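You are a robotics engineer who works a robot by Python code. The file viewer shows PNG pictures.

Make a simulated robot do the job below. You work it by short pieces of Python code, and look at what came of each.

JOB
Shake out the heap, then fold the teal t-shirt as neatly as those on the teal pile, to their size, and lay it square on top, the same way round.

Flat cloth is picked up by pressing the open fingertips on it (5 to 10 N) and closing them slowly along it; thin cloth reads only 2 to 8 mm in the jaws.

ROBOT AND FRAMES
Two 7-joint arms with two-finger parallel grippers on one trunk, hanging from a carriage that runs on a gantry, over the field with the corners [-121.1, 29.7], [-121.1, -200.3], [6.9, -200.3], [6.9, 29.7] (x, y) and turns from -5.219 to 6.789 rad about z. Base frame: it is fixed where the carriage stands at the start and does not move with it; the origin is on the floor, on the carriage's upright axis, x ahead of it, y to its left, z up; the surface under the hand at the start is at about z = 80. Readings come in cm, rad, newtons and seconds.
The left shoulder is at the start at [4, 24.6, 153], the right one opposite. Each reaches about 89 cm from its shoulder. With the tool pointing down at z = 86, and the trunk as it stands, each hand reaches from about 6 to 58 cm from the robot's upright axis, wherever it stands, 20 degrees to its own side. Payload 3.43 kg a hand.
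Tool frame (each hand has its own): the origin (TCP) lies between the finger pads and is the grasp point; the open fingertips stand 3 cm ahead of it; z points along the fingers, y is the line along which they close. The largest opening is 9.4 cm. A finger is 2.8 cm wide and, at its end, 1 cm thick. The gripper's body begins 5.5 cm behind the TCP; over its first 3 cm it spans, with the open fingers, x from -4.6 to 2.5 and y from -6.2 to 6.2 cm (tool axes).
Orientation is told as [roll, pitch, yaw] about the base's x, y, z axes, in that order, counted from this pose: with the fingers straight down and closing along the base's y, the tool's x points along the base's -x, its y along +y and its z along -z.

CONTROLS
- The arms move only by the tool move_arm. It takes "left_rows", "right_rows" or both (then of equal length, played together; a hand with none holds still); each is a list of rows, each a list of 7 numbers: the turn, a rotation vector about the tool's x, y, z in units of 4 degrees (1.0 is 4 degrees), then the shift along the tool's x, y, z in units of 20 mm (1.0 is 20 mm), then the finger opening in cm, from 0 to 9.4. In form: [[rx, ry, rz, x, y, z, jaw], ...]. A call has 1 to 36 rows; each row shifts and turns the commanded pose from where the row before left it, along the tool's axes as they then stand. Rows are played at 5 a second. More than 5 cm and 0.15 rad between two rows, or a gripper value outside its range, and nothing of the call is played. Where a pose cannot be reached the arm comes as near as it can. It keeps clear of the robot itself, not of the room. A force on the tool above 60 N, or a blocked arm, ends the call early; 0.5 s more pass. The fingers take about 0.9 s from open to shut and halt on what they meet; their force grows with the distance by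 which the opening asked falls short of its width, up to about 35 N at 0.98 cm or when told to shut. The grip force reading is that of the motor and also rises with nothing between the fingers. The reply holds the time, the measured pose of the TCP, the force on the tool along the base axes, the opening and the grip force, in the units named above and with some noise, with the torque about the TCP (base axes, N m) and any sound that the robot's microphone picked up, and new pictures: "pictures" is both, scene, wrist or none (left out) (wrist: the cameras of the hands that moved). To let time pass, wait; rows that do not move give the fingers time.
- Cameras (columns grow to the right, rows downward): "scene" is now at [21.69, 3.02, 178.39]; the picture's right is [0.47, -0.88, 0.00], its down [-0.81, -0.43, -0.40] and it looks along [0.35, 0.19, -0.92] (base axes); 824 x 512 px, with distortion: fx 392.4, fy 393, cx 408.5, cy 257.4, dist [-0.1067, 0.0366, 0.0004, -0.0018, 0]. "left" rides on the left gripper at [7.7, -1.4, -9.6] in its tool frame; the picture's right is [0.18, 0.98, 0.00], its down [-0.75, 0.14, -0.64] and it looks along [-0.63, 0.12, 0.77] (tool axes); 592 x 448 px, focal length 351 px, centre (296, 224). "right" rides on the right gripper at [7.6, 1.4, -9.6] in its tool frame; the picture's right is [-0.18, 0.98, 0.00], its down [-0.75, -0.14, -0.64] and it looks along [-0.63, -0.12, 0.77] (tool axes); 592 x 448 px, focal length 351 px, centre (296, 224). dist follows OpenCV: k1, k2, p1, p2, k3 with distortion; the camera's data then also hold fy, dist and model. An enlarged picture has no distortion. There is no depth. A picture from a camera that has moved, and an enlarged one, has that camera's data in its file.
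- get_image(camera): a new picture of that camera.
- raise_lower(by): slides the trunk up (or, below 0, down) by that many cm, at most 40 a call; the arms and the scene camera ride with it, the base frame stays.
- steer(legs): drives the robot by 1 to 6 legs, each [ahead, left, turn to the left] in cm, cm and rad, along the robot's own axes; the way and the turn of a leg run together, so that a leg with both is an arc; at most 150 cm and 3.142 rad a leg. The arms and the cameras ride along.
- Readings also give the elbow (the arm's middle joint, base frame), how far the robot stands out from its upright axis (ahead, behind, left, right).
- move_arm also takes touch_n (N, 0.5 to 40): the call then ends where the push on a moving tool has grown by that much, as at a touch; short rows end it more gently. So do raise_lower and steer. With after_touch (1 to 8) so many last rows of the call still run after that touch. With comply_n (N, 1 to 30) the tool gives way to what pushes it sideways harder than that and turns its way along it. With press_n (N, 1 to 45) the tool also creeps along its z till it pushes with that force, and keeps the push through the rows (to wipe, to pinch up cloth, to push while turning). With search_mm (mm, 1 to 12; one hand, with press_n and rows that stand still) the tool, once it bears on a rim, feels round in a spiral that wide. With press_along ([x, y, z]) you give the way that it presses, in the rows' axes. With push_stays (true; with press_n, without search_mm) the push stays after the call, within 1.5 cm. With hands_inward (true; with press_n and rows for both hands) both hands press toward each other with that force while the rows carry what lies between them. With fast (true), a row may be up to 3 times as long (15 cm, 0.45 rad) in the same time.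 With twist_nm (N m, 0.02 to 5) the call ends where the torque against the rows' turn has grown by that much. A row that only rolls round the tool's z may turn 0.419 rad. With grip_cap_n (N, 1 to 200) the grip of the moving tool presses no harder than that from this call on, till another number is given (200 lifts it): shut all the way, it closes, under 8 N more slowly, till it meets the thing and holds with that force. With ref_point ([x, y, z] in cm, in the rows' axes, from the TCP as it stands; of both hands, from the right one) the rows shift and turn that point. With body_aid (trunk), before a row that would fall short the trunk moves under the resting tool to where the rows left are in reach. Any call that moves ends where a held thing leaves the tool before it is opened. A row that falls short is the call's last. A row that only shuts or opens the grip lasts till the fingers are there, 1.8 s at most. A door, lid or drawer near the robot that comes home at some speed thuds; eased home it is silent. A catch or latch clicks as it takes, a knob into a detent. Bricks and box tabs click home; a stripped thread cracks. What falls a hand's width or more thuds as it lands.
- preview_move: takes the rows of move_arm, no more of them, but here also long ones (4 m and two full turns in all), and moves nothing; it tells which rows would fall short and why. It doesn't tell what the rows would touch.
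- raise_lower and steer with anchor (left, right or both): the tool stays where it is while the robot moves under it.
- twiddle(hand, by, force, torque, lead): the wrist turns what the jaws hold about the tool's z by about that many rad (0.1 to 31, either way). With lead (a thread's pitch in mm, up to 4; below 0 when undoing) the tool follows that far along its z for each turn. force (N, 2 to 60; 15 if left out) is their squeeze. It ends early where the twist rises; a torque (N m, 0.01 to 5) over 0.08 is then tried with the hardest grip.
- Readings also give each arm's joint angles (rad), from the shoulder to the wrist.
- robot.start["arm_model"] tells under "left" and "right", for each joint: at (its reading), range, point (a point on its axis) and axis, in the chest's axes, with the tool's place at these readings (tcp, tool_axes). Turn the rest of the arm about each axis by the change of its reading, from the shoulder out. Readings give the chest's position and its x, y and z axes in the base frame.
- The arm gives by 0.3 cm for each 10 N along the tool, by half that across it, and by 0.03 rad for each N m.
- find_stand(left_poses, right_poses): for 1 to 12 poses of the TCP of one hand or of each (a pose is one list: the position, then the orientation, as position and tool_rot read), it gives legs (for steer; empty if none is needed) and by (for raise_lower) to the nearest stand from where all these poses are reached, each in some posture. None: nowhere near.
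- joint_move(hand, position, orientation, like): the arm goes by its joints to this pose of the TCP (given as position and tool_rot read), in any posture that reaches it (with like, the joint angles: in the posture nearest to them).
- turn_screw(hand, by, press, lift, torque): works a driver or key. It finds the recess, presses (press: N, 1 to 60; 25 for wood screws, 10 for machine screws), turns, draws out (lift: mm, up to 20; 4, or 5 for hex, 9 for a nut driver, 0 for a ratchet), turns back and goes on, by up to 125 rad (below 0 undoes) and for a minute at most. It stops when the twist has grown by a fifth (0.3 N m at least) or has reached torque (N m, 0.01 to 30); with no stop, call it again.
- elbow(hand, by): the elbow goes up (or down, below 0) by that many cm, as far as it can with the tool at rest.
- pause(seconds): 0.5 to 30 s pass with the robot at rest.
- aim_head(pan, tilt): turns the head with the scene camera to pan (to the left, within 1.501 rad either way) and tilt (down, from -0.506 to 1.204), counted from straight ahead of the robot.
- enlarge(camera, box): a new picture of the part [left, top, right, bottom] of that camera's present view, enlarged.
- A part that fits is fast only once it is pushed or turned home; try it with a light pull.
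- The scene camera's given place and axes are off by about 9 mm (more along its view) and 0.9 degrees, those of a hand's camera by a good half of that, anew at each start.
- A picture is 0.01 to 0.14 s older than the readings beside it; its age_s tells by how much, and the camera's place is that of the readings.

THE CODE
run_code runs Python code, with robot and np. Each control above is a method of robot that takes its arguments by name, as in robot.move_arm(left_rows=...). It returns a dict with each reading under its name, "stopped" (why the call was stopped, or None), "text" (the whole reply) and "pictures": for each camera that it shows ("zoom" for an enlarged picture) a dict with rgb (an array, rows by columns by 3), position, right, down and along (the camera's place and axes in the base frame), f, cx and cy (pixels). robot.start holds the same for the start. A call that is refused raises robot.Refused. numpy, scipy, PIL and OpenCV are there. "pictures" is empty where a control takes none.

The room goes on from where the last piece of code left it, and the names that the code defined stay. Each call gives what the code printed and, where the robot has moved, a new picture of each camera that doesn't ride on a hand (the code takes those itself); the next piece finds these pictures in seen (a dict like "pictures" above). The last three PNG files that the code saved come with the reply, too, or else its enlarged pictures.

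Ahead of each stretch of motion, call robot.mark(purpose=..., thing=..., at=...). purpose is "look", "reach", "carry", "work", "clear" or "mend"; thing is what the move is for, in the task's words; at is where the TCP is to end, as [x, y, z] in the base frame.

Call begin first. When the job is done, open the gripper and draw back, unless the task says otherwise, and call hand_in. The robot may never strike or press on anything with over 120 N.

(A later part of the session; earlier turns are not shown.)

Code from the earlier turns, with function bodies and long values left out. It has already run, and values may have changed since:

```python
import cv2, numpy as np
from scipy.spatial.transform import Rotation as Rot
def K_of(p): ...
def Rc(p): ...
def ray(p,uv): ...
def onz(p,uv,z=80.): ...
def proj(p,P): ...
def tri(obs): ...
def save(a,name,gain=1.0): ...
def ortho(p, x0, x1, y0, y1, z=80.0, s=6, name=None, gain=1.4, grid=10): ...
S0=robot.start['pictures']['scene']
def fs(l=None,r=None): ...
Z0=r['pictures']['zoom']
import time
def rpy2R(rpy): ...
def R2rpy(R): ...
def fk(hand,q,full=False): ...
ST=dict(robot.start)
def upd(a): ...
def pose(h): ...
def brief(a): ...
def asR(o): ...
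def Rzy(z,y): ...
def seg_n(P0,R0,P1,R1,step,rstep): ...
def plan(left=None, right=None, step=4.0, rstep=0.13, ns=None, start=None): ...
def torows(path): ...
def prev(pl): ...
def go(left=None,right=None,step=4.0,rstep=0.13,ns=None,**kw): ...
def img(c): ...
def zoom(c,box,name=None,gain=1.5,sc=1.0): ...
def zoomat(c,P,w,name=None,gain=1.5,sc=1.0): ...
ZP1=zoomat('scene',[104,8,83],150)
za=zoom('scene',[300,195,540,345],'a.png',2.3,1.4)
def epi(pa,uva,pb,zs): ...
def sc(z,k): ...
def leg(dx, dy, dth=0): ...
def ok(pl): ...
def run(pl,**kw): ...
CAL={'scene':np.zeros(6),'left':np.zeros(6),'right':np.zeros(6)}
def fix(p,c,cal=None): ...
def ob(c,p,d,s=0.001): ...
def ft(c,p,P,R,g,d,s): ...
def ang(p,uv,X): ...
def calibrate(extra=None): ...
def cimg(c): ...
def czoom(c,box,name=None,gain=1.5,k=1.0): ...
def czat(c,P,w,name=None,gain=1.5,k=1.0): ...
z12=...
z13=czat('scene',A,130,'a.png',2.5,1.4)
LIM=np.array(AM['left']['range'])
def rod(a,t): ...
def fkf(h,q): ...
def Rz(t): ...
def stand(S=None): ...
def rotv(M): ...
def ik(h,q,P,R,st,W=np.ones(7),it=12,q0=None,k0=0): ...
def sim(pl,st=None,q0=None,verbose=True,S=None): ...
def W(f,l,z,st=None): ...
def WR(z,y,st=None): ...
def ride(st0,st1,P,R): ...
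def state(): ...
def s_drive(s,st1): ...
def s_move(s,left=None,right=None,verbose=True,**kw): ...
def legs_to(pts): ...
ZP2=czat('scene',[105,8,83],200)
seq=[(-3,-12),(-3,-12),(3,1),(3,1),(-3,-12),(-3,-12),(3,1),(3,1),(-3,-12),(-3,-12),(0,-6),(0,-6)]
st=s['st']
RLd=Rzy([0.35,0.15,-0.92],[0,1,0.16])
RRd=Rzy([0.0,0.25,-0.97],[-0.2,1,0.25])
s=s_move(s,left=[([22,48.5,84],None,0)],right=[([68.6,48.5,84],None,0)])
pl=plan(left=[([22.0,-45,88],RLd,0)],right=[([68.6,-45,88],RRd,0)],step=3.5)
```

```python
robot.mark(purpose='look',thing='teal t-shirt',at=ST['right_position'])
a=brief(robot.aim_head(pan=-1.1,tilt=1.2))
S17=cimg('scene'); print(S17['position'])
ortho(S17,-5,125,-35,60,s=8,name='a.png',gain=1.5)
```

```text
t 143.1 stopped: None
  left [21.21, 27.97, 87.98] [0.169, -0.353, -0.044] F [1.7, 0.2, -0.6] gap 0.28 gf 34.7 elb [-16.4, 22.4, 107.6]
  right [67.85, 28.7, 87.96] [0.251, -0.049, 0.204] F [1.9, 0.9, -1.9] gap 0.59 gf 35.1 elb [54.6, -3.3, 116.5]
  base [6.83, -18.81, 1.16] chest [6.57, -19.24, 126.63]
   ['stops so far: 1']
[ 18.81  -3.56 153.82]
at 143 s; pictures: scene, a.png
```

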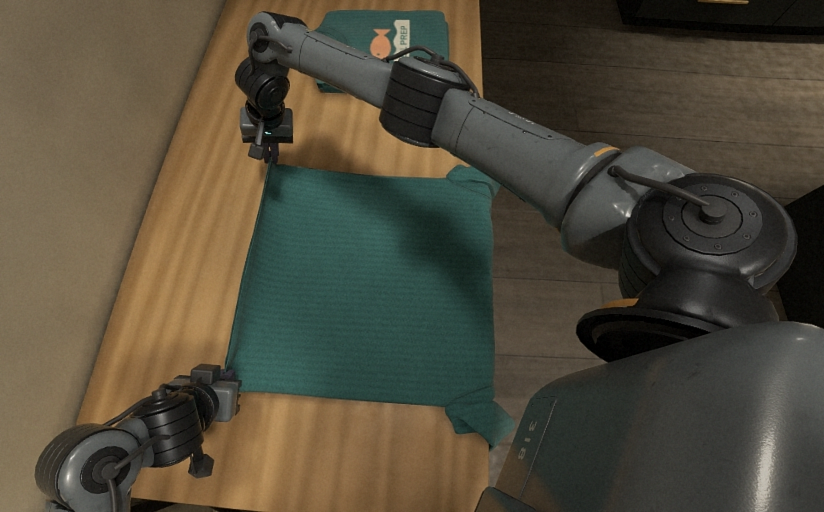

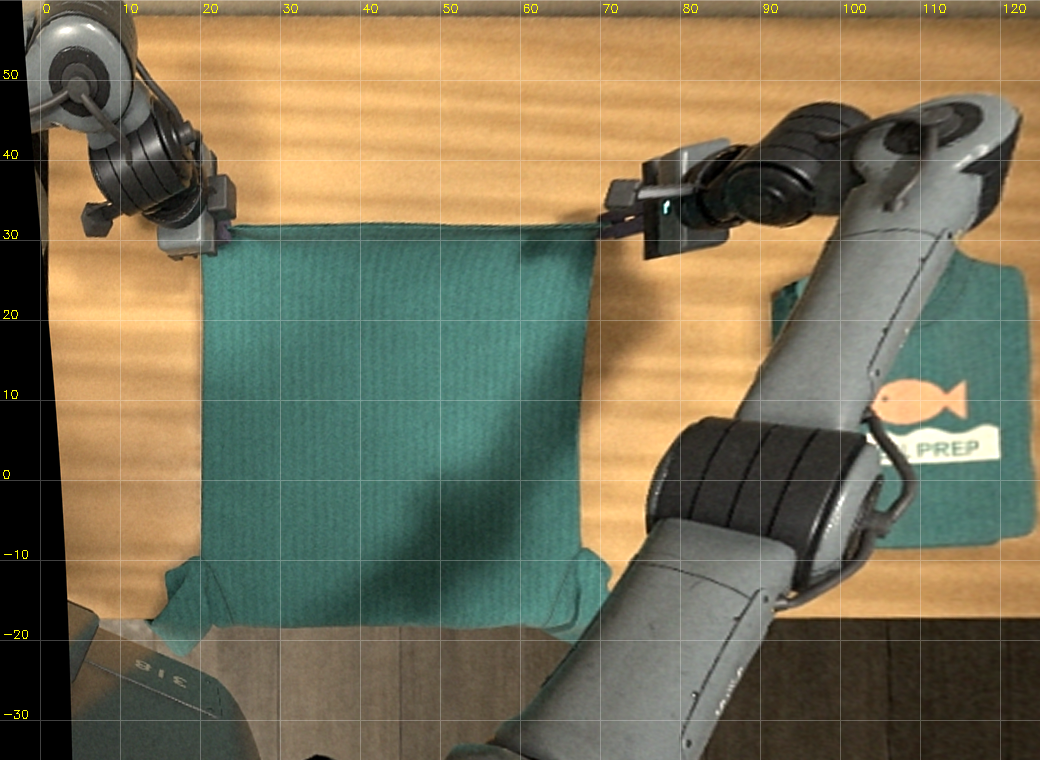

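```python
robot.mark(purpose='carry',thing='teal t-shirt (lay it flat, front down)',at=[67.8,47.7,88])
x,y,th=ST['robot x, y, heading']
a=brief(robot.steer(legs=legs_to([(x-0.2,y+19,th)])))
S18=cimg('scene'); print(S18['position'])
ortho(S18,-5,100,-30,60,s=10,name='a.png',gain=1.6)
```

```text
t 145.4 stopped: None
  left [21.1, 46.66, 87.97] [0.169, -0.353, -0.049] F [0.3, 1.1, -0.4] gap 0.28 gf 35.3 elb [-16.5, 41.3, 107.6]
  right [67.74, 47.16, 87.99] [0.251, -0.049, 0.199] F [1.3, 0.7, -0.5] gap 0.59 gf 34.7 elb [54.4, 15.2, 116.5]
  base [6.17, -0.91, 1.159] chest [6.23, -0.48, 126.63]
   ['stops so far: 1']
[ 18.54  15.2  153.82]
at 146 s; pictures: scene, a.png
```

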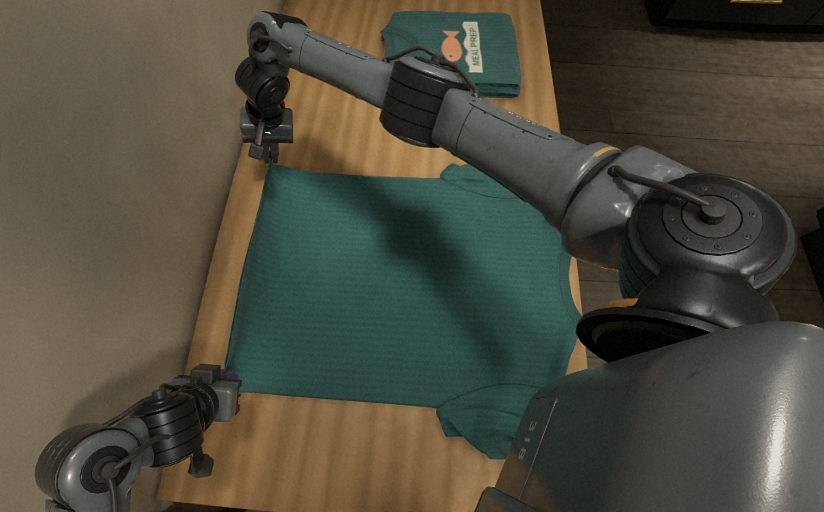

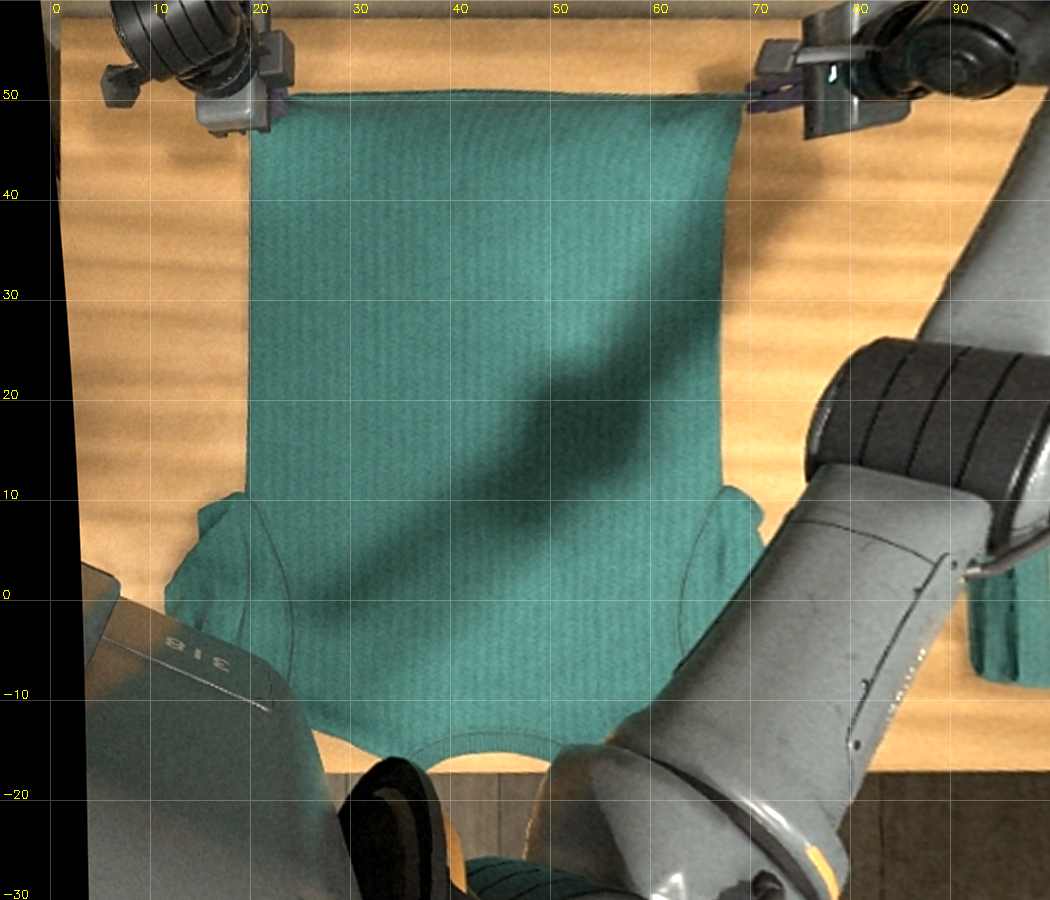

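```python
PL,RL=pose('left'); PR,RR=pose('right')
pl=plan(left=[([20.6,48.2,83.9],None,0),(None,None,5),([19.0,47.5,89],None,5),([16,40,98],None,5)],right=[([67.3,48.3,84.0],None,0),(None,None,5),([67.8,47.5,89],None,5),([62,36,98],None,5)],ns=[3,3,2,3])
sim(pl)
if ok(pl):
    robot.mark(purpose='clear',thing='teal t-shirt',at=[62,36,98])
    a=run(pl)
    S19=cimg('scene'); ortho(S19,-5,100,-30,60,s=10,name='a.png',gain=1.6)
```

```text
left n=11 err 0.00/0.00 q [ 1.25  0.63 -1.32  2.18 -1.46 -0.45  1.83] margin [1.72 0.88 1.25 0.33 0.   1.32 1.17] 
     elbow [-19.62  45.59 118.05] maxy 48.8 minz 101.5 minx -19.6
 right n=11 err 0.00/0.00 q [ 1.21  0.99 -1.11  1.54 -1.45 -0.22  2.99] margin [1.7  0.72 1.44 0.06 0.   1.43 0.01] 
     elbow [ 62.93   1.11 120.42] maxy 43.5 minz 102.4 minx 51.0
preview 11 rows: every row is in reach
Traceback (most recent call last):
  File "code51", line 7, in <module>
    a=run(pl)
  File "code27", line 11, in run
    a=robot.move_arm(**{h+'_rows':r_[i:i+36] for h,r_ in rows.items()},**kw); upd(a); LOG.append((b,{h:p[i:i+37] for h,p in pl.items()},dict(ST)))
Refused: row 9 steps farther than a row can; nothing moved
at 146 s; pictures: scene
```

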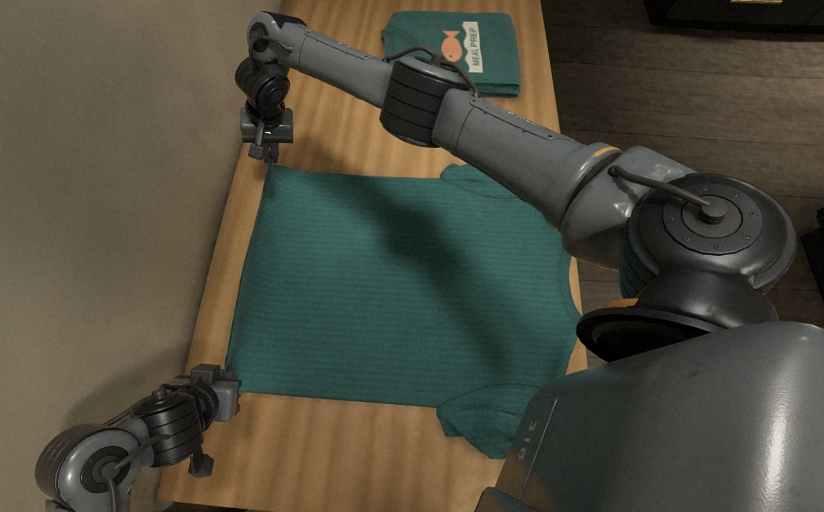

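```python
pl=plan(left=[([20.6,48.2,83.9],None,0),(None,None,5),([19.0,47.3,91],None,5)],right=[([67.3,48.3,84.0],None,0),(None,None,5),([67.8,47.0,91],None,5)],ns=[3,3,3])
sim(pl)
if ok(pl):
    robot.mark(purpose='clear',thing='teal t-shirt',at=[67.8,47,91])
    a=run(pl)
    S19=cimg('scene'); ortho(S19,-5,100,-30,60,s=10,name='a.png',gain=1.6)
    L19=cimg('left'); R19=cimg('right'); save(np.hstack([L19['rgb'],R19['rgb']]),'b.png',1.4)
```

```text
left n=9 err 0.00/0.00 q [ 0.9   0.52 -1.02  1.79 -1.43 -0.64  1.34] margin [1.97 0.88 1.47 0.72 0.03 1.32 1.67] 
     elbow [-18.06  41.87 108.88] maxy 48.8 minz 101.5 minx -18.1
 right n=9 err 0.00/0.00 q [ 1.27  0.53 -1.09  0.58 -1.28 -0.29  2.42] margin [1.7  0.72 1.42 0.06 0.19 1.43 0.58] 
     elbow [ 55.82  14.58 118.9 ] maxy 43.5 minz 102.4 minx 51.0
preview 9 rows: every row is in reach
t 148.5 stopped: None
  left [18.97, 47.29, 91.05] [0.169, -0.351, -0.049] F [2.2, -0.1, -0.7] gap 4.96 gf 0.1 elb [-18.7, 43.5, 112.0]
  right [67.83, 46.99, 91.02] [0.251, -0.049, 0.199] F [1.6, 1.9, -0.6] gap 4.99 gf 0.1 elb [55.2, 14.5, 116.89]
  base [6.17, -0.88, 1.159] chest [6.24, -0.43, 126.72]
   ["left joints allow a turn about the tool's z of: [4.887, -1.571]", "right joints allow a turn about the tool's z of: [4.712, -6.283]", 'stops so far: 1']
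  q [1.021, 0.571, -1.19, 1.812, -1.33, -0.56, 1.386] [1.173, 0.492, -0.714, 0.543, -1.312, -0.586, 2.257]
at 149 s; pictures: scene, a.png, b.png
```

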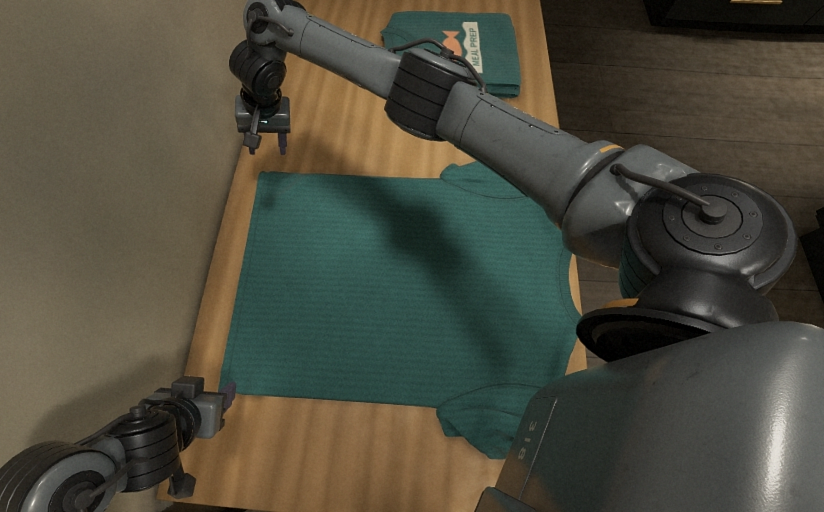

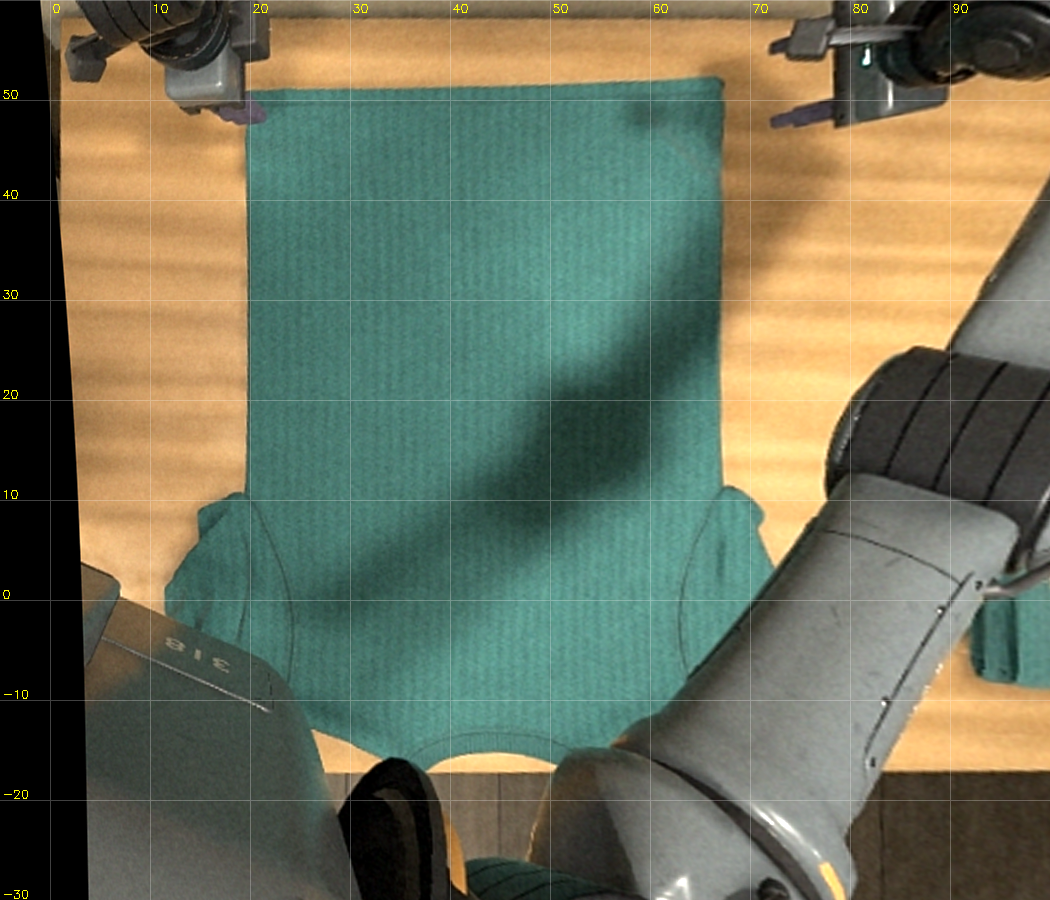

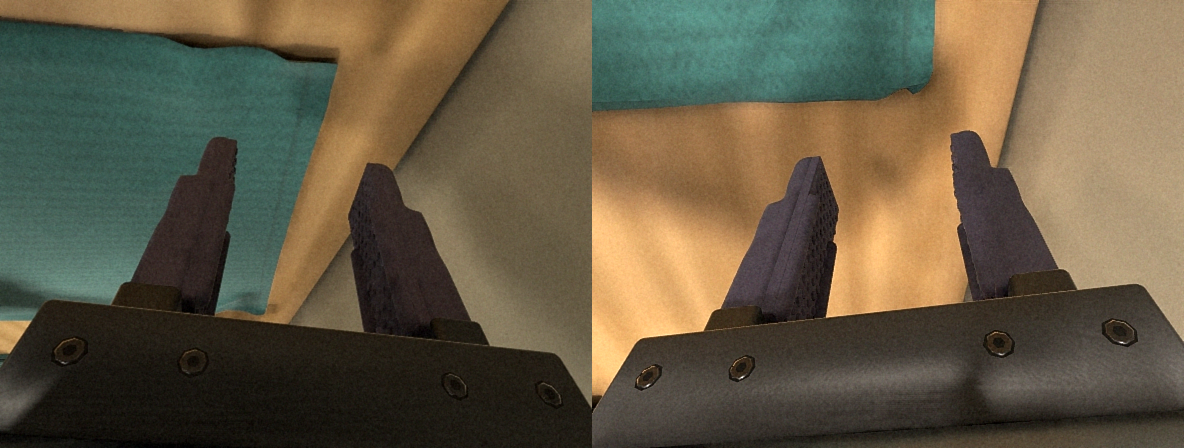

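```python
robot.mark(purpose='reach',thing='near side of the teal t-shirt',at=[22,47,86])
a=brief(robot.steer(legs=legs_to([(-9,-4,0.3)])))
a=brief(robot.aim_head(pan=-0.15,tilt=1.2))
S20=cimg('scene'); print(S20['position'])
ortho(S20,-5,125,-30,60,s=9,name='a.png',gain=1.6)
z20=czat('scene',[17,-1,81],230,'b.png',2.3,1.5)
```

```text
t 151.3 stopped: None
  left [36.0, 17.56, 91.04] [0.169, -0.349, -0.922] F [0.3, -0.3, -0.2] gap 4.96 gf 0.0 elb [8.8, 43.9, 112.0]
  right [67.23, -19.98, 91.03] [0.253, -0.047, -0.672] F [-0.4, -0.3, -0.2] gap 4.99 gf 0.2 elb [34.2, -31.3, 117.0]
  base [-8.64, -3.53, 0.289] chest [-8.75, -3.44, 126.72]
   ['stops so far: 1']
t 152.9 stopped: None
  left [35.93, 17.5, 91.0] [0.168, -0.349, -0.922] F [-0.1, 0.1, -0.5] gap 4.96 gf 0.1 elb [8.8, 43.9, 112.0]
  right [67.15, -20.08, 91.0] [0.251, -0.047, -0.672] F [2.3, -1.1, 0.2] gap 4.99 gf 0.0 elb [34.1, -31.3, 117.0]
  base [-8.66, -3.53, 0.289] chest [-8.8, -3.47, 126.72]
   ['stops so far: 1']
[ 12.34   2.44 153.92]
at 153 s; pictures: scene, a.png, b.png
```

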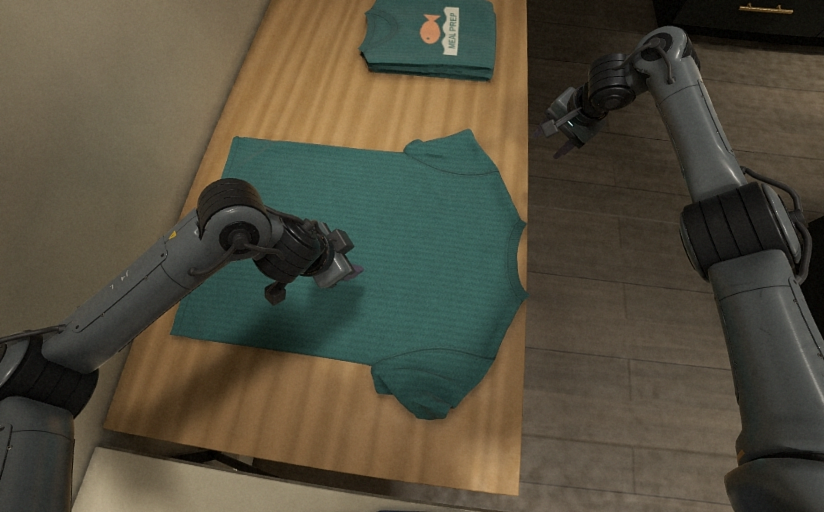

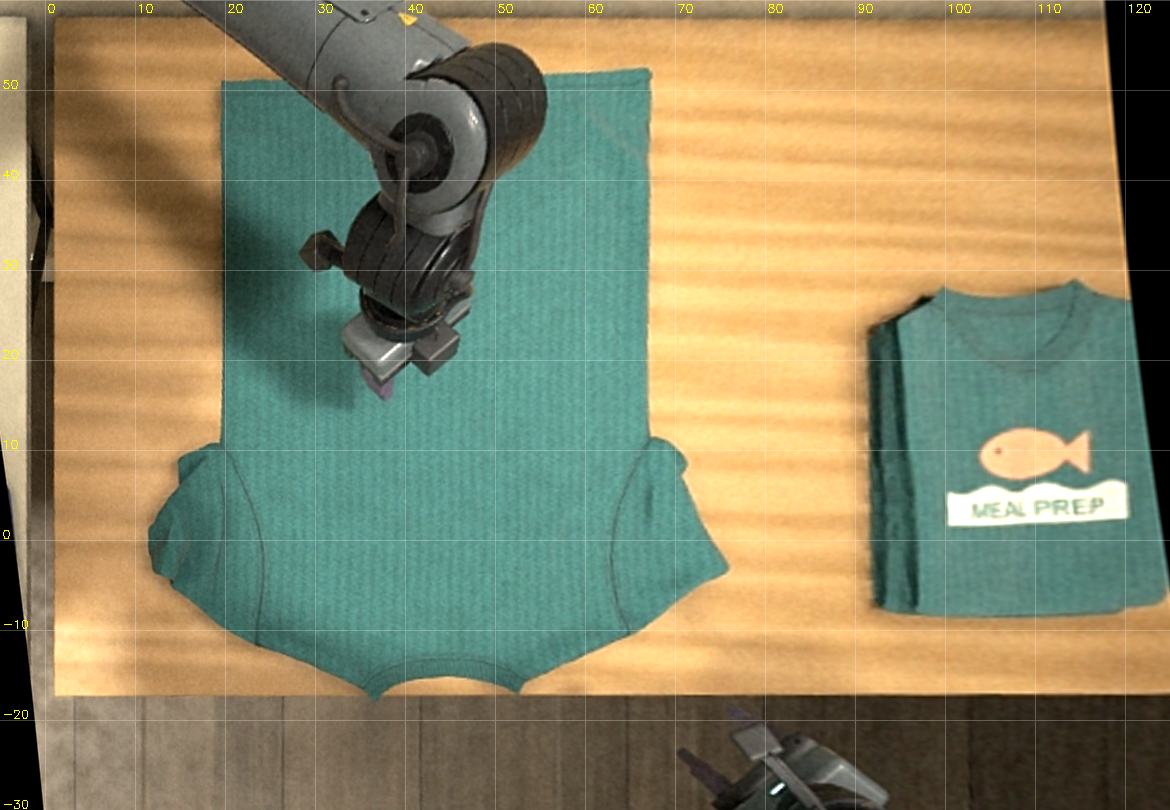

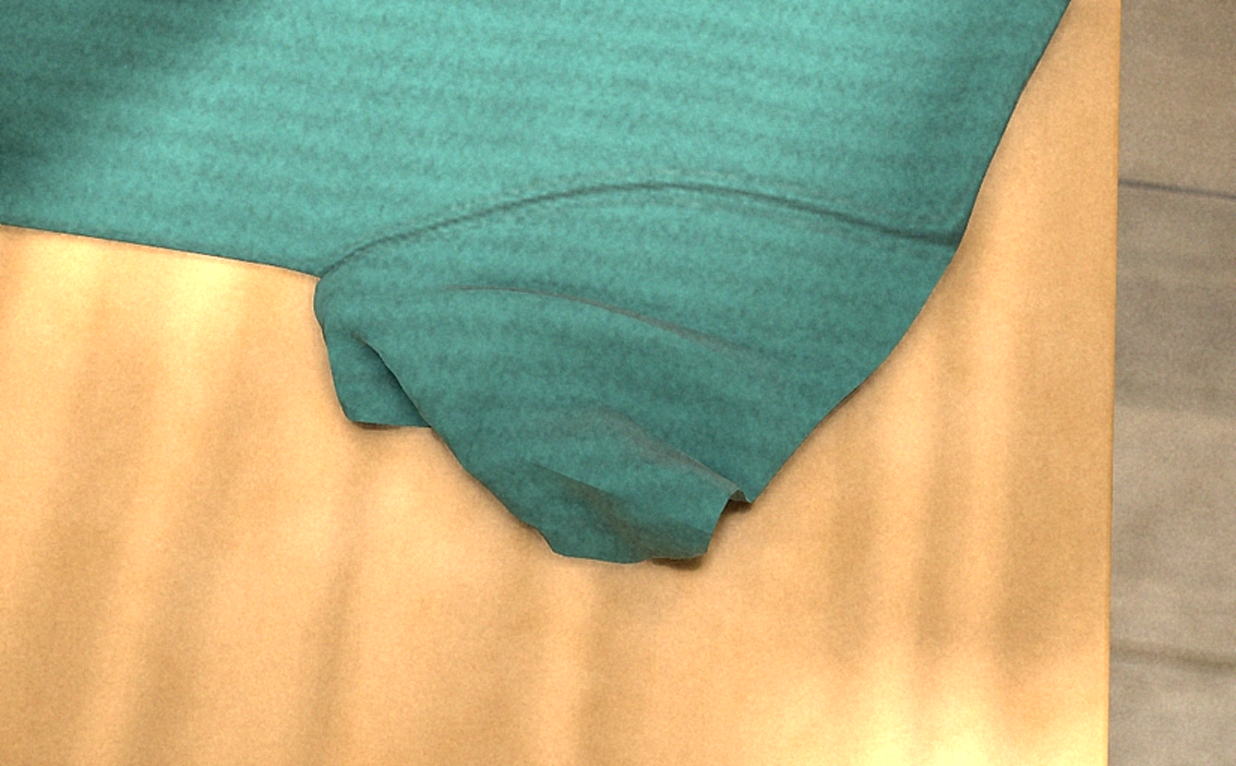

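```python
z21=sc(zoomat('scene',[70,2,81],150,'a.png',2.3,1.5),1.5)
ZP3=sc(zoom('scene',[350,0,510,99],'b.png',2.2,1.5),1.5)
L20=img('left'); R20=img('right'); save(np.hstack([L20['rgb'],R20['rgb']]),'c.png',1.4)
```

```text
at 153 s; pictures: a.png, b.png, c.png
```

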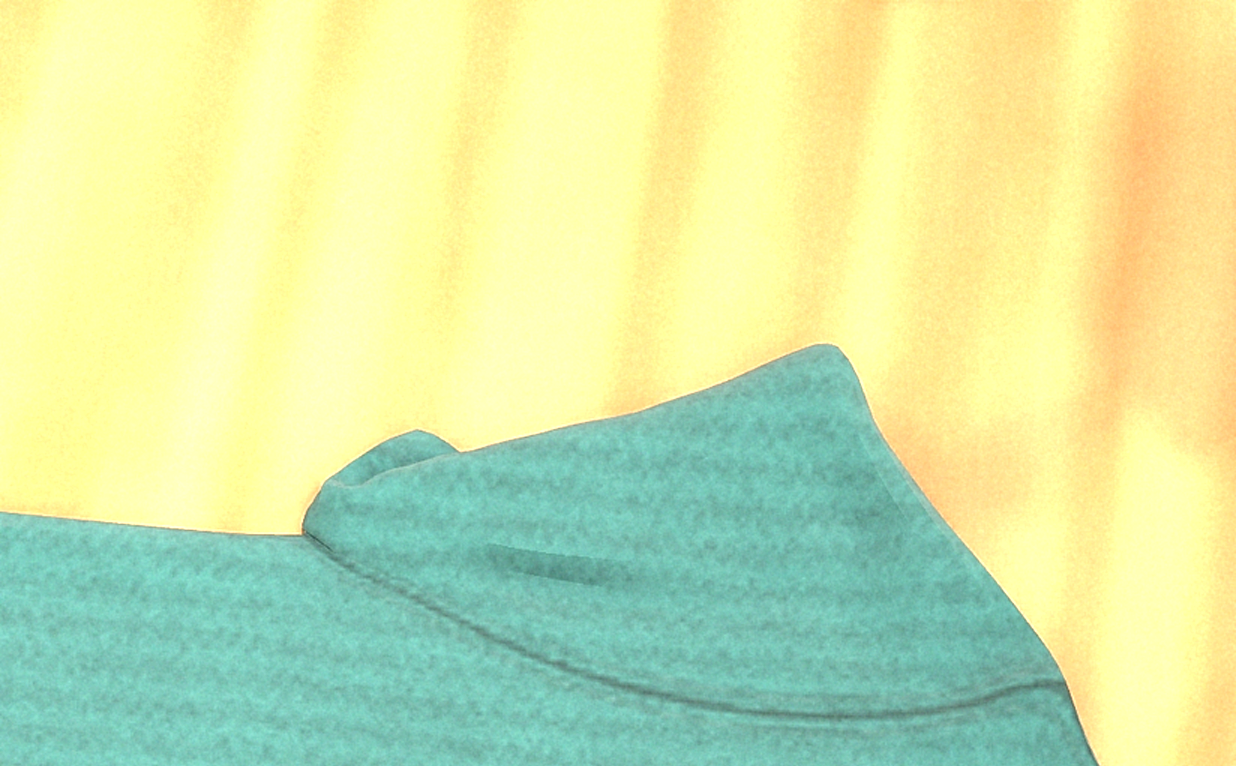

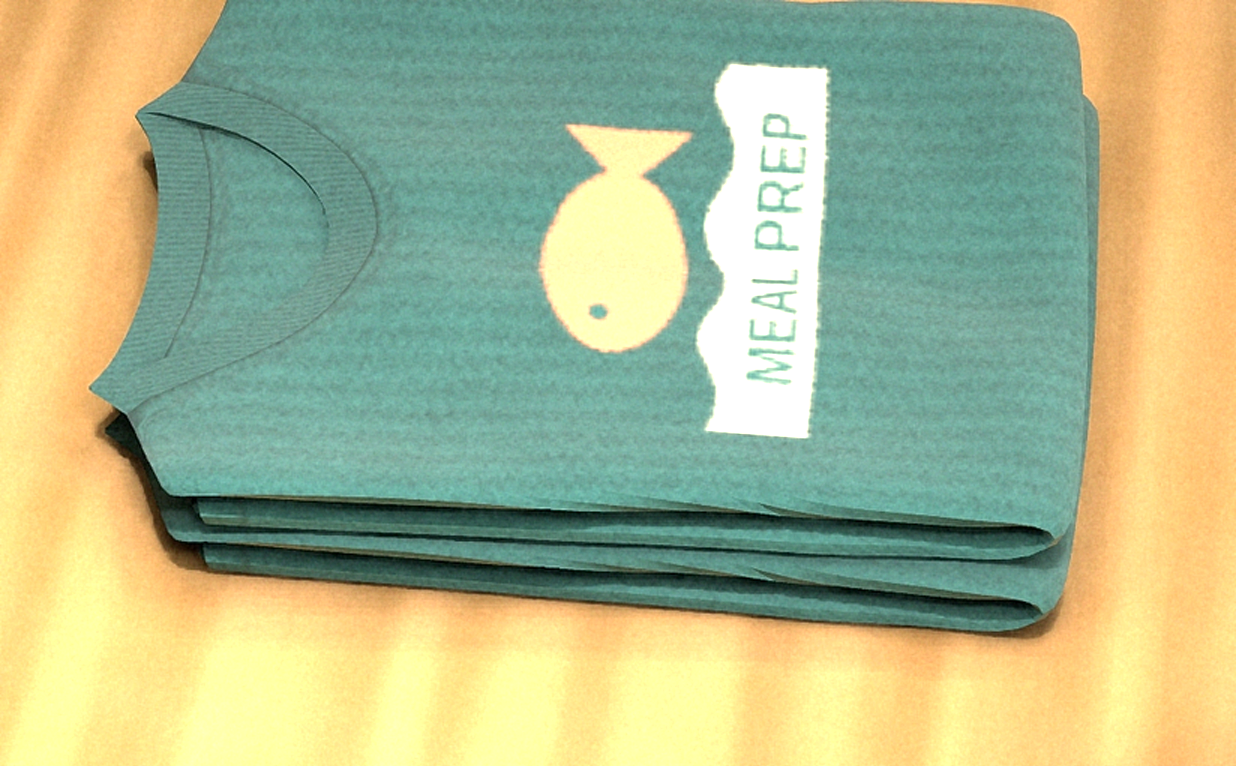

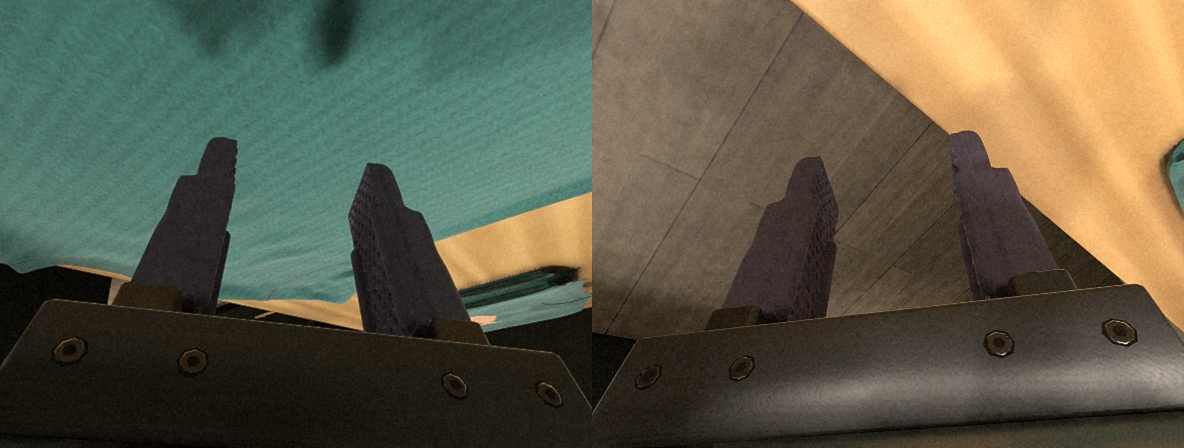

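```python
def unfix(p,c):
    v=CAL[c]; q=dict(p); M=Rot.from_rotvec(-v[3:]).as_matrix()@Rc(p); q['right'],q['down'],q['along']=M; q['position']=np.array(p['position'])-M.T@v[:3]; return q
ZP2r=unfix(ZP2,'scene'); S20r=unfix(S20,'scene'); L19r=unfix(L19,'left'); R19r=unfix(R19,'right'); z13r=unfix(z13,'scene'); z12r=unfix(z12,'scene'); S19r=unfix(S19,'scene')
ob('scene',ZP2r,{'eye':(361,255),'TL':(321,295),'BL':(343,330),'BR':(585,319),'T1':(462,234),'T2':(498,276),'C1':(204,123),'C2':(361,115)})
ob('scene',ZP3,{'eye':(598,312),'TL':(705,431),'BL':(808,437),'BR':(828,69),'T1':(565,125),'T2':(692,131),'C1':(89,388),'C2':(135,116)})
ob('scene',Z0,{'C1':(160,246),'C2':(221,120)}); ob('scene',sc(za,1.4),{'C1':(49,521),'C2':(76,352)})
ob('scene',S20r,{'hA':(170.5,334),'hB':(235,136.5),'tc':(518,495),'tw':(103,427)},0.002)
ob('left',L19r,{'hA':(337,64)},0.004); ob('right',R19r,{'hB':(928-592,88)},0.01)
ob('scene',S19r,{'hB':(260,171.5),'tw':(157,499)},0.003); ob('scene',S0,{'tw':(185,391)},0.003)
P12=np.array([59.41,-8.46,120.75]);R12=rpy2R([-3.136,-1.318,2.267])
ft('scene',z12r,P12,R12,2.015,{(-1,1):(467,393),(1,1):(509,461),(-1,-1):(624,557)},0.001)
def extra(cal,X): return [(X['tc'][2]-80)/0.3,(X['tw'][2]-80)/0.3,(X['hA'][2]-80.4)/0.4]
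PT=calibrate(extra)
print('collar',np.linalg.norm(PT['C1']-PT['C2']),'banner',np.linalg.norm(PT['BL']-PT['BR']))
zt=PT['eye'][2]
ortho(fix(ZP1,'scene'),87,125,-13,31,z=zt,s=22,name='a.png',gain=1.8,grid=5)
ortho(fix(S20r,'scene'),5,85,-22,58,z=80.4,s=12,name='b.png',gain=1.6,grid=5)
```

```text
rms 0.7996416714942878 max 3.108205938013489 hw,tz [1.31 2.85]
scene [-0.5  -0.42 -2.21] [-0.58  0.36 -0.45]
left [-0.12 -0.1   0.52] [-0.72 -0.2   0.  ]
right [-0.1  -0.07  0.4 ] [-0.03  0.08  0.07]
BL [96.74  1.44 83.11]
BR [116.02   2.23  83.15]
C1 [97.7  27.46 81.82]
C2 [112.53  28.37  81.61]
T1 [111.55  11.67  83.26]
T2 [111.96   6.98  83.16]
TL [96.59  5.02 83.23]
eye [102.04   9.37  83.19]
hA [19.71 50.52 80.91]
hB [67.41 52.23 80.02]
tc [  0.99 -17.25  80.  ]
tw [ 1.12 58.14 80.07]
collar 14.856889590751946 banner 19.296438281597553
at 153 s; pictures: a.png, b.png
```

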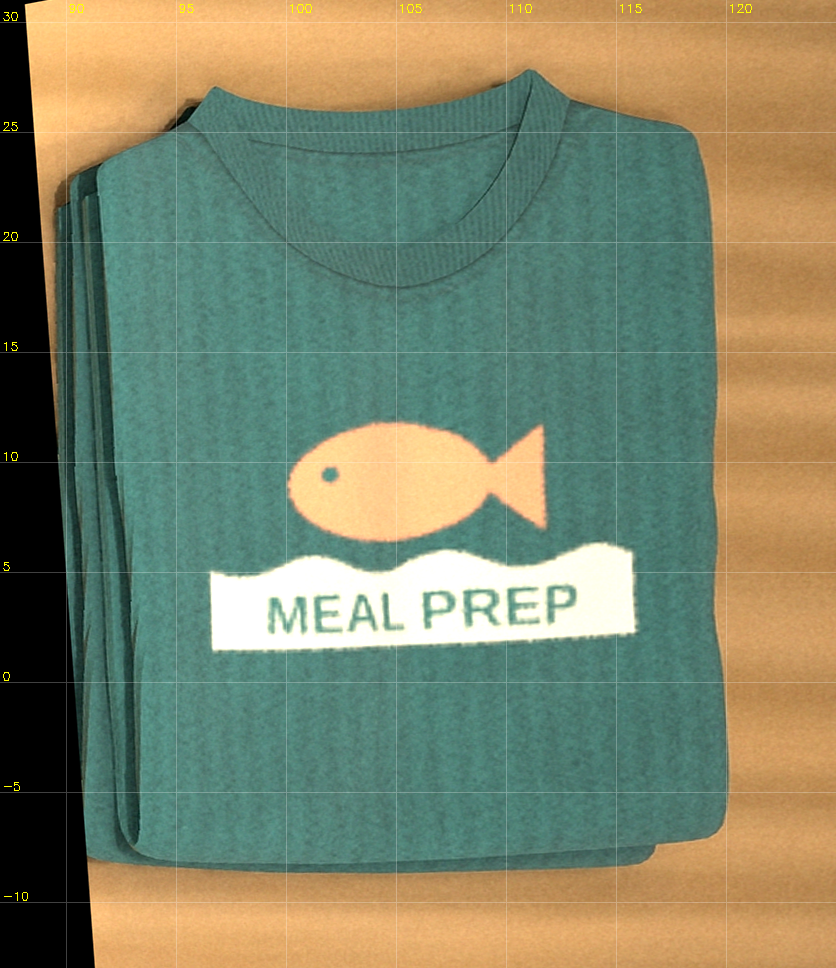

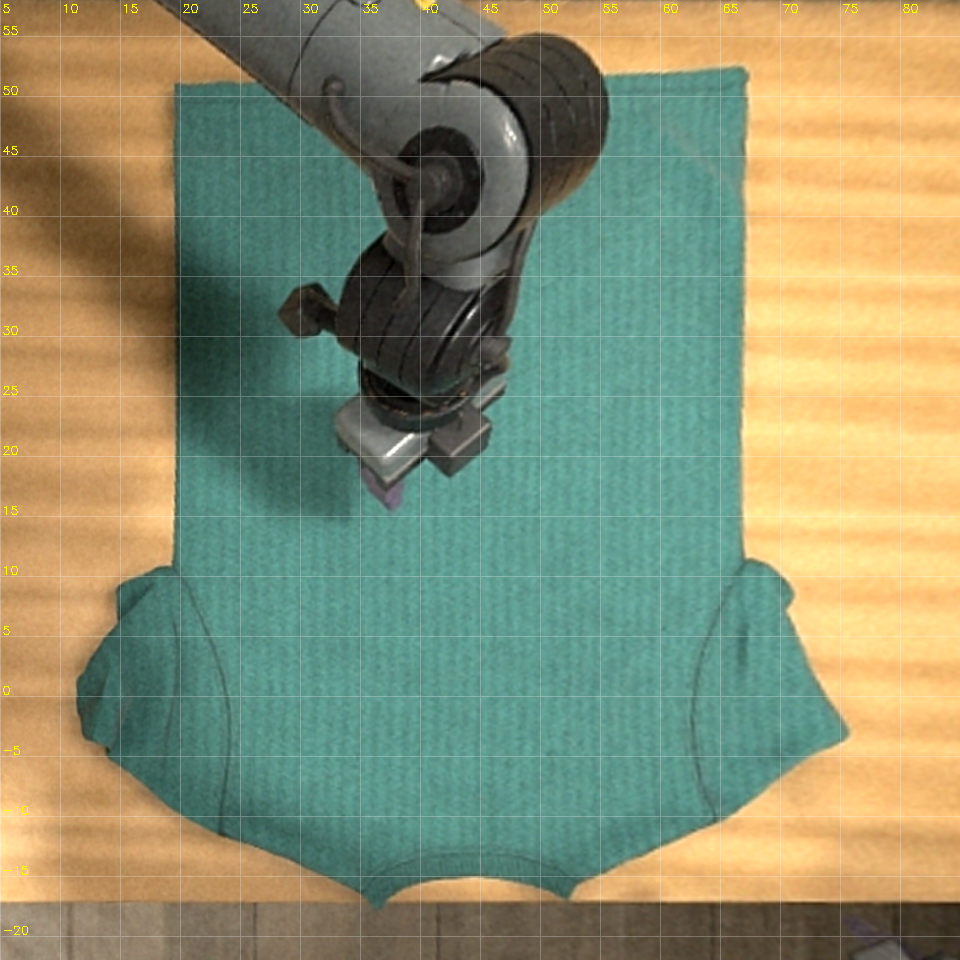

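```python
def RD(yaw,lean=(0,0)):
    # fingers down, turned by yaw; lean = how far the wrist leans toward (+x,+y), rad
    return Rot.from_rotvec([-lean[1],lean[0],0]).as_matrix()@rpy2R([0,0,yaw])
def tcp(tip,R): return np.array(tip,float)-2.9*R[:,2]
HP=np.pi/2
def foldwp(x0,x1,y,hk,lean1,n=8,z0=80.2,z1=81.6,yaw=HP,y1=None,lean0=0):
    w=[]; y1=y if y1 is None else y1
    for k in range(1,n+1):
        ph=np.pi*k/n; s=(1-np.cos(ph))/2
        R=RD(yaw,(lean0+(lean1-lean0)*k/n,0))
        w.append((tcp([x0+(x1-x0)*s,y+(y1-y)*s,z0+(z1-z0)*s+hk*abs(x1-x0)/2*np.sin(ph)],R),R,0))
    return w
s=state()
s=s_move(s,left=[([20.8,47.8,87],RD(HP),5)],right=[([30,-6,93],RD(0.8),5),([12.6,-0.5,88],RD(HP),6)])
s=s_move(s,left=[([22.3,47.8,83],None,0)],right=[([14,-0.5,83],None,0)])
s=s_move(s,left=foldwp(22.5,36,47.8,0.85,0.55),right=foldwp(14.3,45.2,-0.5,0.8,0.55))
```

```text
left n=26 err 3.76/0.13 q [ 0.53  1.06 -0.62  1.57 -1.47 -0.37  3.  ] margin [1.68 1.   1.39 0.59 0.   1.4  0.  ] 
     elbow [ -9.3   52.04 112.46] maxy 55.0 minz 103.4 minx -9.3
 right n=26 err 0.00/0.00 q [ 1.34  0.15 -1.86  2.25 -1.47 -0.38  2.41] margin [1.5  0.55 0.71 0.25 0.   1.41 0.44] 
     elbow [ 34.16 -18.6  118.18] maxy 1.6 minz 107.0 minx 31.7
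 left n=2 err 3.16/0.11 q [ 0.53  0.95 -0.61  1.47 -1.47 -0.49  3.  ] margin [1.68 1.35 1.95 0.99 0.   1.52 0.  ] 
     elbow [ -7.12  50.32 109.69] maxy 54.5 minz 100.2 minx -8.2
 right n=2 err 0.00/0.00 q [ 1.26  0.19 -1.93  2.13 -1.37 -0.48  2.23] margin [1.67 0.58 0.63 0.32 0.04 1.53 0.68] 
     elbow [ 33.64 -20.35 115.38] maxy 1.7 minz 102.0 minx 33.6
 left n=16 err 4.69/0.14 q [ 1.37  0.11 -2.57  0.33 -1.47  0.83  3.  ] margin [1.45 0.52 0.   0.3  0.   1.14 0.  ] 
     elbow [ 18.7   32.66 117.44] maxy 54.7 minz 101.0 minx -5.6
 right n=16 err 1.65/0.04 q [ 1.37 -0.15 -2.57  0.38 -1.33  1.25  0.81] margin [1.42 0.25 0.   0.32 0.   0.76 0.78] 
     elbow [ 30.86 -10.38 117.43] maxy 4.4 minz 100.7 minx 30.9
at 153 s; pictures: none, as the robot has not moved
```

```python
rng=np.random.default_rng(0)
def sols(h,P,R,st,n=60):
    out=[]
    for i in range(n):
        q=LIM[:,0]+(LIM[:,1]-LIM[:,0])*(0.15+0.7*rng.random(7))
        q,ep,er,pts=ik(h,q,np.array(P,float),R,st,it=40)
        if ep<0.05 and er<0.005 and not any(np.abs(q-o).max()<0.22 for o in out): out.append(q)
    return out
def trace(h,q,path,st):
    Q=[];E=[];PT_=[]
    for P_,R_,_ in path:
        q,ep,er,pts=ik(h,q,P_,R_,st); Q.append(q);E.append(ep+10*er);PT_.append(pts)
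    Q=np.array(Q);PT_=np.array(PT_)
    return dict(err=max(E),mg=np.minimum(Q-LIM[:,0],LIM[:,1]-Q).min(0),maxy=PT_[:,3:6,1].max(),maxey=PT_[:,3,1].max(),minz=PT_[:,3:5,2].min(),q0=Q[0],q1=Q[-1],e0=PT_[0,3],e1=PT_[-1,3])
def search(h,wps,st,top=4,n=50,ey=50):
    path=plan(**{h:wps[1:]},start={h:wps[0]})[h]
    rs=[trace(h,q,path,st) for q in sols(h,wps[0][0],wps[0][1],st,n)]
    rs=[r_ for r_ in rs if r_['err']<0.1 and r_['maxey']<ey and r_['minz']>90]
    rs.sort(key=lambda r_:-r_['mg'].min())
    for r_ in rs[:top]: print('  ',h,'q0',r_['q0'],'minmg %.2f j%d'%(r_['mg'].min(),r_['mg'].argmin()+1),'elb',r_['e0'],r_['e1'],'maxy %.1f minz %.1f'%(r_['maxy'],r_['minz']))
    if not rs: print('  ',h,'none')
    return rs
st=stand(); print(ST['left_joint angles'],ST['right_joint angles'])
for dz in (0,8):
  st2=(st[0],st[1],st[2]+dz,st[3])
  for yaw in (HP,-HP):
    print('dz',dz,'yaw',yaw)
    search('left',[(np.array([21,47.8,87]),RD(yaw),5),([22.3,47.8,83],None,0)]+foldwp(22.5,36,47.8,0.85,0.4,yaw=yaw),st2,top=2)
    search('right',[(np.array([12.6,-.5,88]),RD(yaw),5),([14,-.5,83],None,0)]+foldwp(14.3,45.2,-0.5,0.8,0.3,yaw=yaw),st2,top=2)
```

```text
[1.019, 0.571, -1.19, 1.81, -1.33, -0.56, 1.382] [1.173, 0.49, -0.714, 0.539, -1.311, -0.586, 2.253]
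dz 0 yaw 1.5707963267948966
   left none
   right q0 [ 1.6   0.04 -2.07  2.28 -1.15 -0.29  2.46] minmg 0.24 j4 elb [ 34.24 -14.9  126.34] [ 35.26 -18.81 124.74] maxy 1.4 minz 109.3
   right q0 [ 1.36  0.15 -1.87  2.26 -1.45 -0.37  2.41] minmg 0.02 j5 elb [ 34.25 -18.41 118.68] [ 34.95 -19.69 120.66] maxy 1.7 minz 109.0
dz 0 yaw -1.5707963267948966
   left none
   right q0 [ 1.82 -0.1  -2.24  2.29 -0.88 -0.23 -0.62] minmg 0.02 j3 elb [ 31.92 -10.88 132.97] [ 34.93 -17.24 127.97] maxy 1.2 minz 109.5
   right q0 [ 1.36  0.15 -1.87  2.26 -1.45 -0.37 -0.73] minmg 0.02 j5 elb [ 34.24 -18.47 118.58] [ 34.94 -19.69 120.6 ] maxy 1.7 minz 109.0
dz 8 yaw 1.5707963267948966
   left none
   right q0 [ 1.38  0.06 -2.17  2.09 -1.11 -0.46  2.27] minmg 0.24 j3 elb [ 33.58 -16.04 126.62] [ 33.28 -15.66 125.95] maxy 1.7 minz 108.9
   right q0 [ 1.11  0.2  -1.9   2.06 -1.41 -0.59  2.17] minmg 0.05 j5 elb [ 31.81 -21.21 118.92] [ 31.58 -14.29 122.47] maxy 2.0 minz 108.3
dz 8 yaw -1.5707963267948966
   left none
   right q0 [ 1.42  0.04 -2.2   2.09 -1.07 -0.44 -0.86] minmg 0.19 j3 elb [ 33.57 -15.18 127.74] [ 33.42 -15.64 126.48] maxy 1.7 minz 109.0
   right q0 [ 1.19  0.18 -1.97  2.07 -1.34 -0.55 -0.95] minmg 0.13 j5 elb [ 32.59 -20.05 120.91] [ 32.14 -14.92 123.26] maxy 1.9 minz 108.5
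at 153 s; pictures: none, as the robot has not moved
```

```python
def search(h,wps,st,top=4,n=50,ey=50,raw=False):
    path=plan(**{h:wps[1:]},start={h:wps[0]})[h]
    rs=[trace(h,q,path,st) for q in sols(h,wps[0][0],wps[0][1],st,n)]
    if not raw: rs=[r_ for r_ in rs if r_['err']<0.1 and r_['maxey']<ey and r_['minz']>90]
    rs.sort(key=lambda r_:-r_['mg'].min())
    for r_ in rs[:top]: print('  ',h,'q0',r_['q0'],'err %.1f minmg %.2f j%d'%(r_['err'],r_['mg'].min(),r_['mg'].argmin()+1),'elb',r_['e0'],r_['e1'],'maxy %.1f minz %.1f'%(r_['maxy'],r_['minz']))
    if not rs: print('  ',h,'none')
    return rs
for yaw in (HP,-HP):
    search('left',[(np.array([21,47.8,87]),RD(yaw),5),([22.3,47.8,83],None,0)]+foldwp(22.5,36,47.8,0.85,0.4,yaw=yaw),st,top=8,raw=True)
```

```text
left q0 [ 0.12  0.13  0.29  1.85  0.21 -2.01  0.78] err 5.6 minmg 0.00 j6 elb [-6.84 28.27 93.83] [ 11.18  34.01 105.31] maxy 47.8 minz 93.7
   left q0 [ 1.94  0.98 -2.56  1.8  -0.88  0.06 -2.69] err 2.4 minmg 0.00 j3 elb [ -0.65  52.96 131.7 ] [ 18.35  35.53 120.93] maxy 53.0 minz 107.8
   left q0 [-1.15  2.21  0.5   1.8  -0.81  0.09 -2.66] err 13.1 minmg 0.00 j1 elb [  0.21  52.43 132.87] [  9.64  45.86 135.94] maxy 52.4 minz 109.8
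   left q0 [ 1.56 -0.36  1.97  1.75  1.17 -0.08 -1.67] err 3.1 minmg 0.00 j3 elb [ 21.99  21.72 125.05] [ 19.68  33.26 123.38] maxy 51.8 minz 108.6
   left q0 [ 1.94 -0.06  2.54  1.83  0.58  0.16 -1.95] err 2.9 minmg 0.00 j3 elb [ 19.26  30.42 136.61] [ 19.61  33.39 123.19] maxy 49.9 minz 108.6
   left q0 [ 0.16  0.02  0.44  1.85 -0.12 -2.    0.95] err 5.7 minmg 0.00 j6 elb [-4.76 25.49 93.75] [ 11.18  34.02 105.32] maxy 47.8 minz 93.7
   left q0 [-1.01  2.57  0.03  1.84 -0.33  0.21 -2.42] err 13.0 minmg 0.00 j1 elb [  7.46  46.22 139.25] [  9.66  45.85 135.94] maxy 48.3 minz 109.8
   left q0 [ 1.42  1.15 -1.79  1.74 -1.23 -0.12 -2.85] err 2.4 minmg 0.00 j3 elb [ -4.88  54.38 123.53] [ 18.35  35.53 120.93] maxy 54.4 minz 107.8
   left q0 [ 1.95 -0.04  2.56  1.83  0.56  0.16  1.18] err 2.9 minmg 0.00 j3 elb [ 19.06  30.77 136.88] [ 19.62  33.37 123.21] maxy 49.9 minz 108.6
   left q0 [ 0.14  0.07  0.37  1.85  0.03 -2.   -2.26] err 4.3 minmg 0.00 j6 elb [-5.76 26.64 93.71] [ 11.19  34.02 105.32] maxy 47.8 minz 93.7
   left q0 [ 1.5  -0.38  1.89  1.74  1.24 -0.13  1.5 ] err 3.4 minmg 0.00 j3 elb [ 21.87  21.05 123.35] [ 20.    32.59 124.26] maxy 52.1 minz 108.9
   left q0 [ 0.93  1.13 -1.14  1.7  -1.45 -0.27  0.21] err 4.3 minmg 0.00 j3 elb [ -6.49  53.6  117.66] [ 18.81  33.53 119.04] maxy 53.6 minz 107.5
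   left q0 [-1.15  2.21  0.5   1.8  -0.81  0.09  0.48] err 13.1 minmg 0.00 j1 elb [  0.21  52.43 132.87] [  9.64  45.86 135.94] maxy 52.4 minz 109.8
   left q0 [ 1.22  1.16 -1.52  1.73 -1.32 -0.18  0.25] err 4.3 minmg 0.00 j3 elb [ -5.65  54.23 121.18] [ 18.81  33.53 119.04] maxy 54.2 minz 107.5
   left q0 [ 0.17 -0.01  0.48  1.85 -0.21 -2.01 -2.14] err 5.6 minmg 0.00 j6 elb [-4.07 24.8  93.82] [ 11.18  34.01 105.31] maxy 47.8 minz 93.7
   left q0 [ 1.66 -0.31  2.12  1.77  1.04 -0.01  1.42] err 2.9 minmg 0.00 j3 elb [ 21.95  23.21 128.12] [ 19.61  33.39 123.18] maxy 51.0 minz 108.6
at 153 s; pictures: none, as the robot has not moved
```

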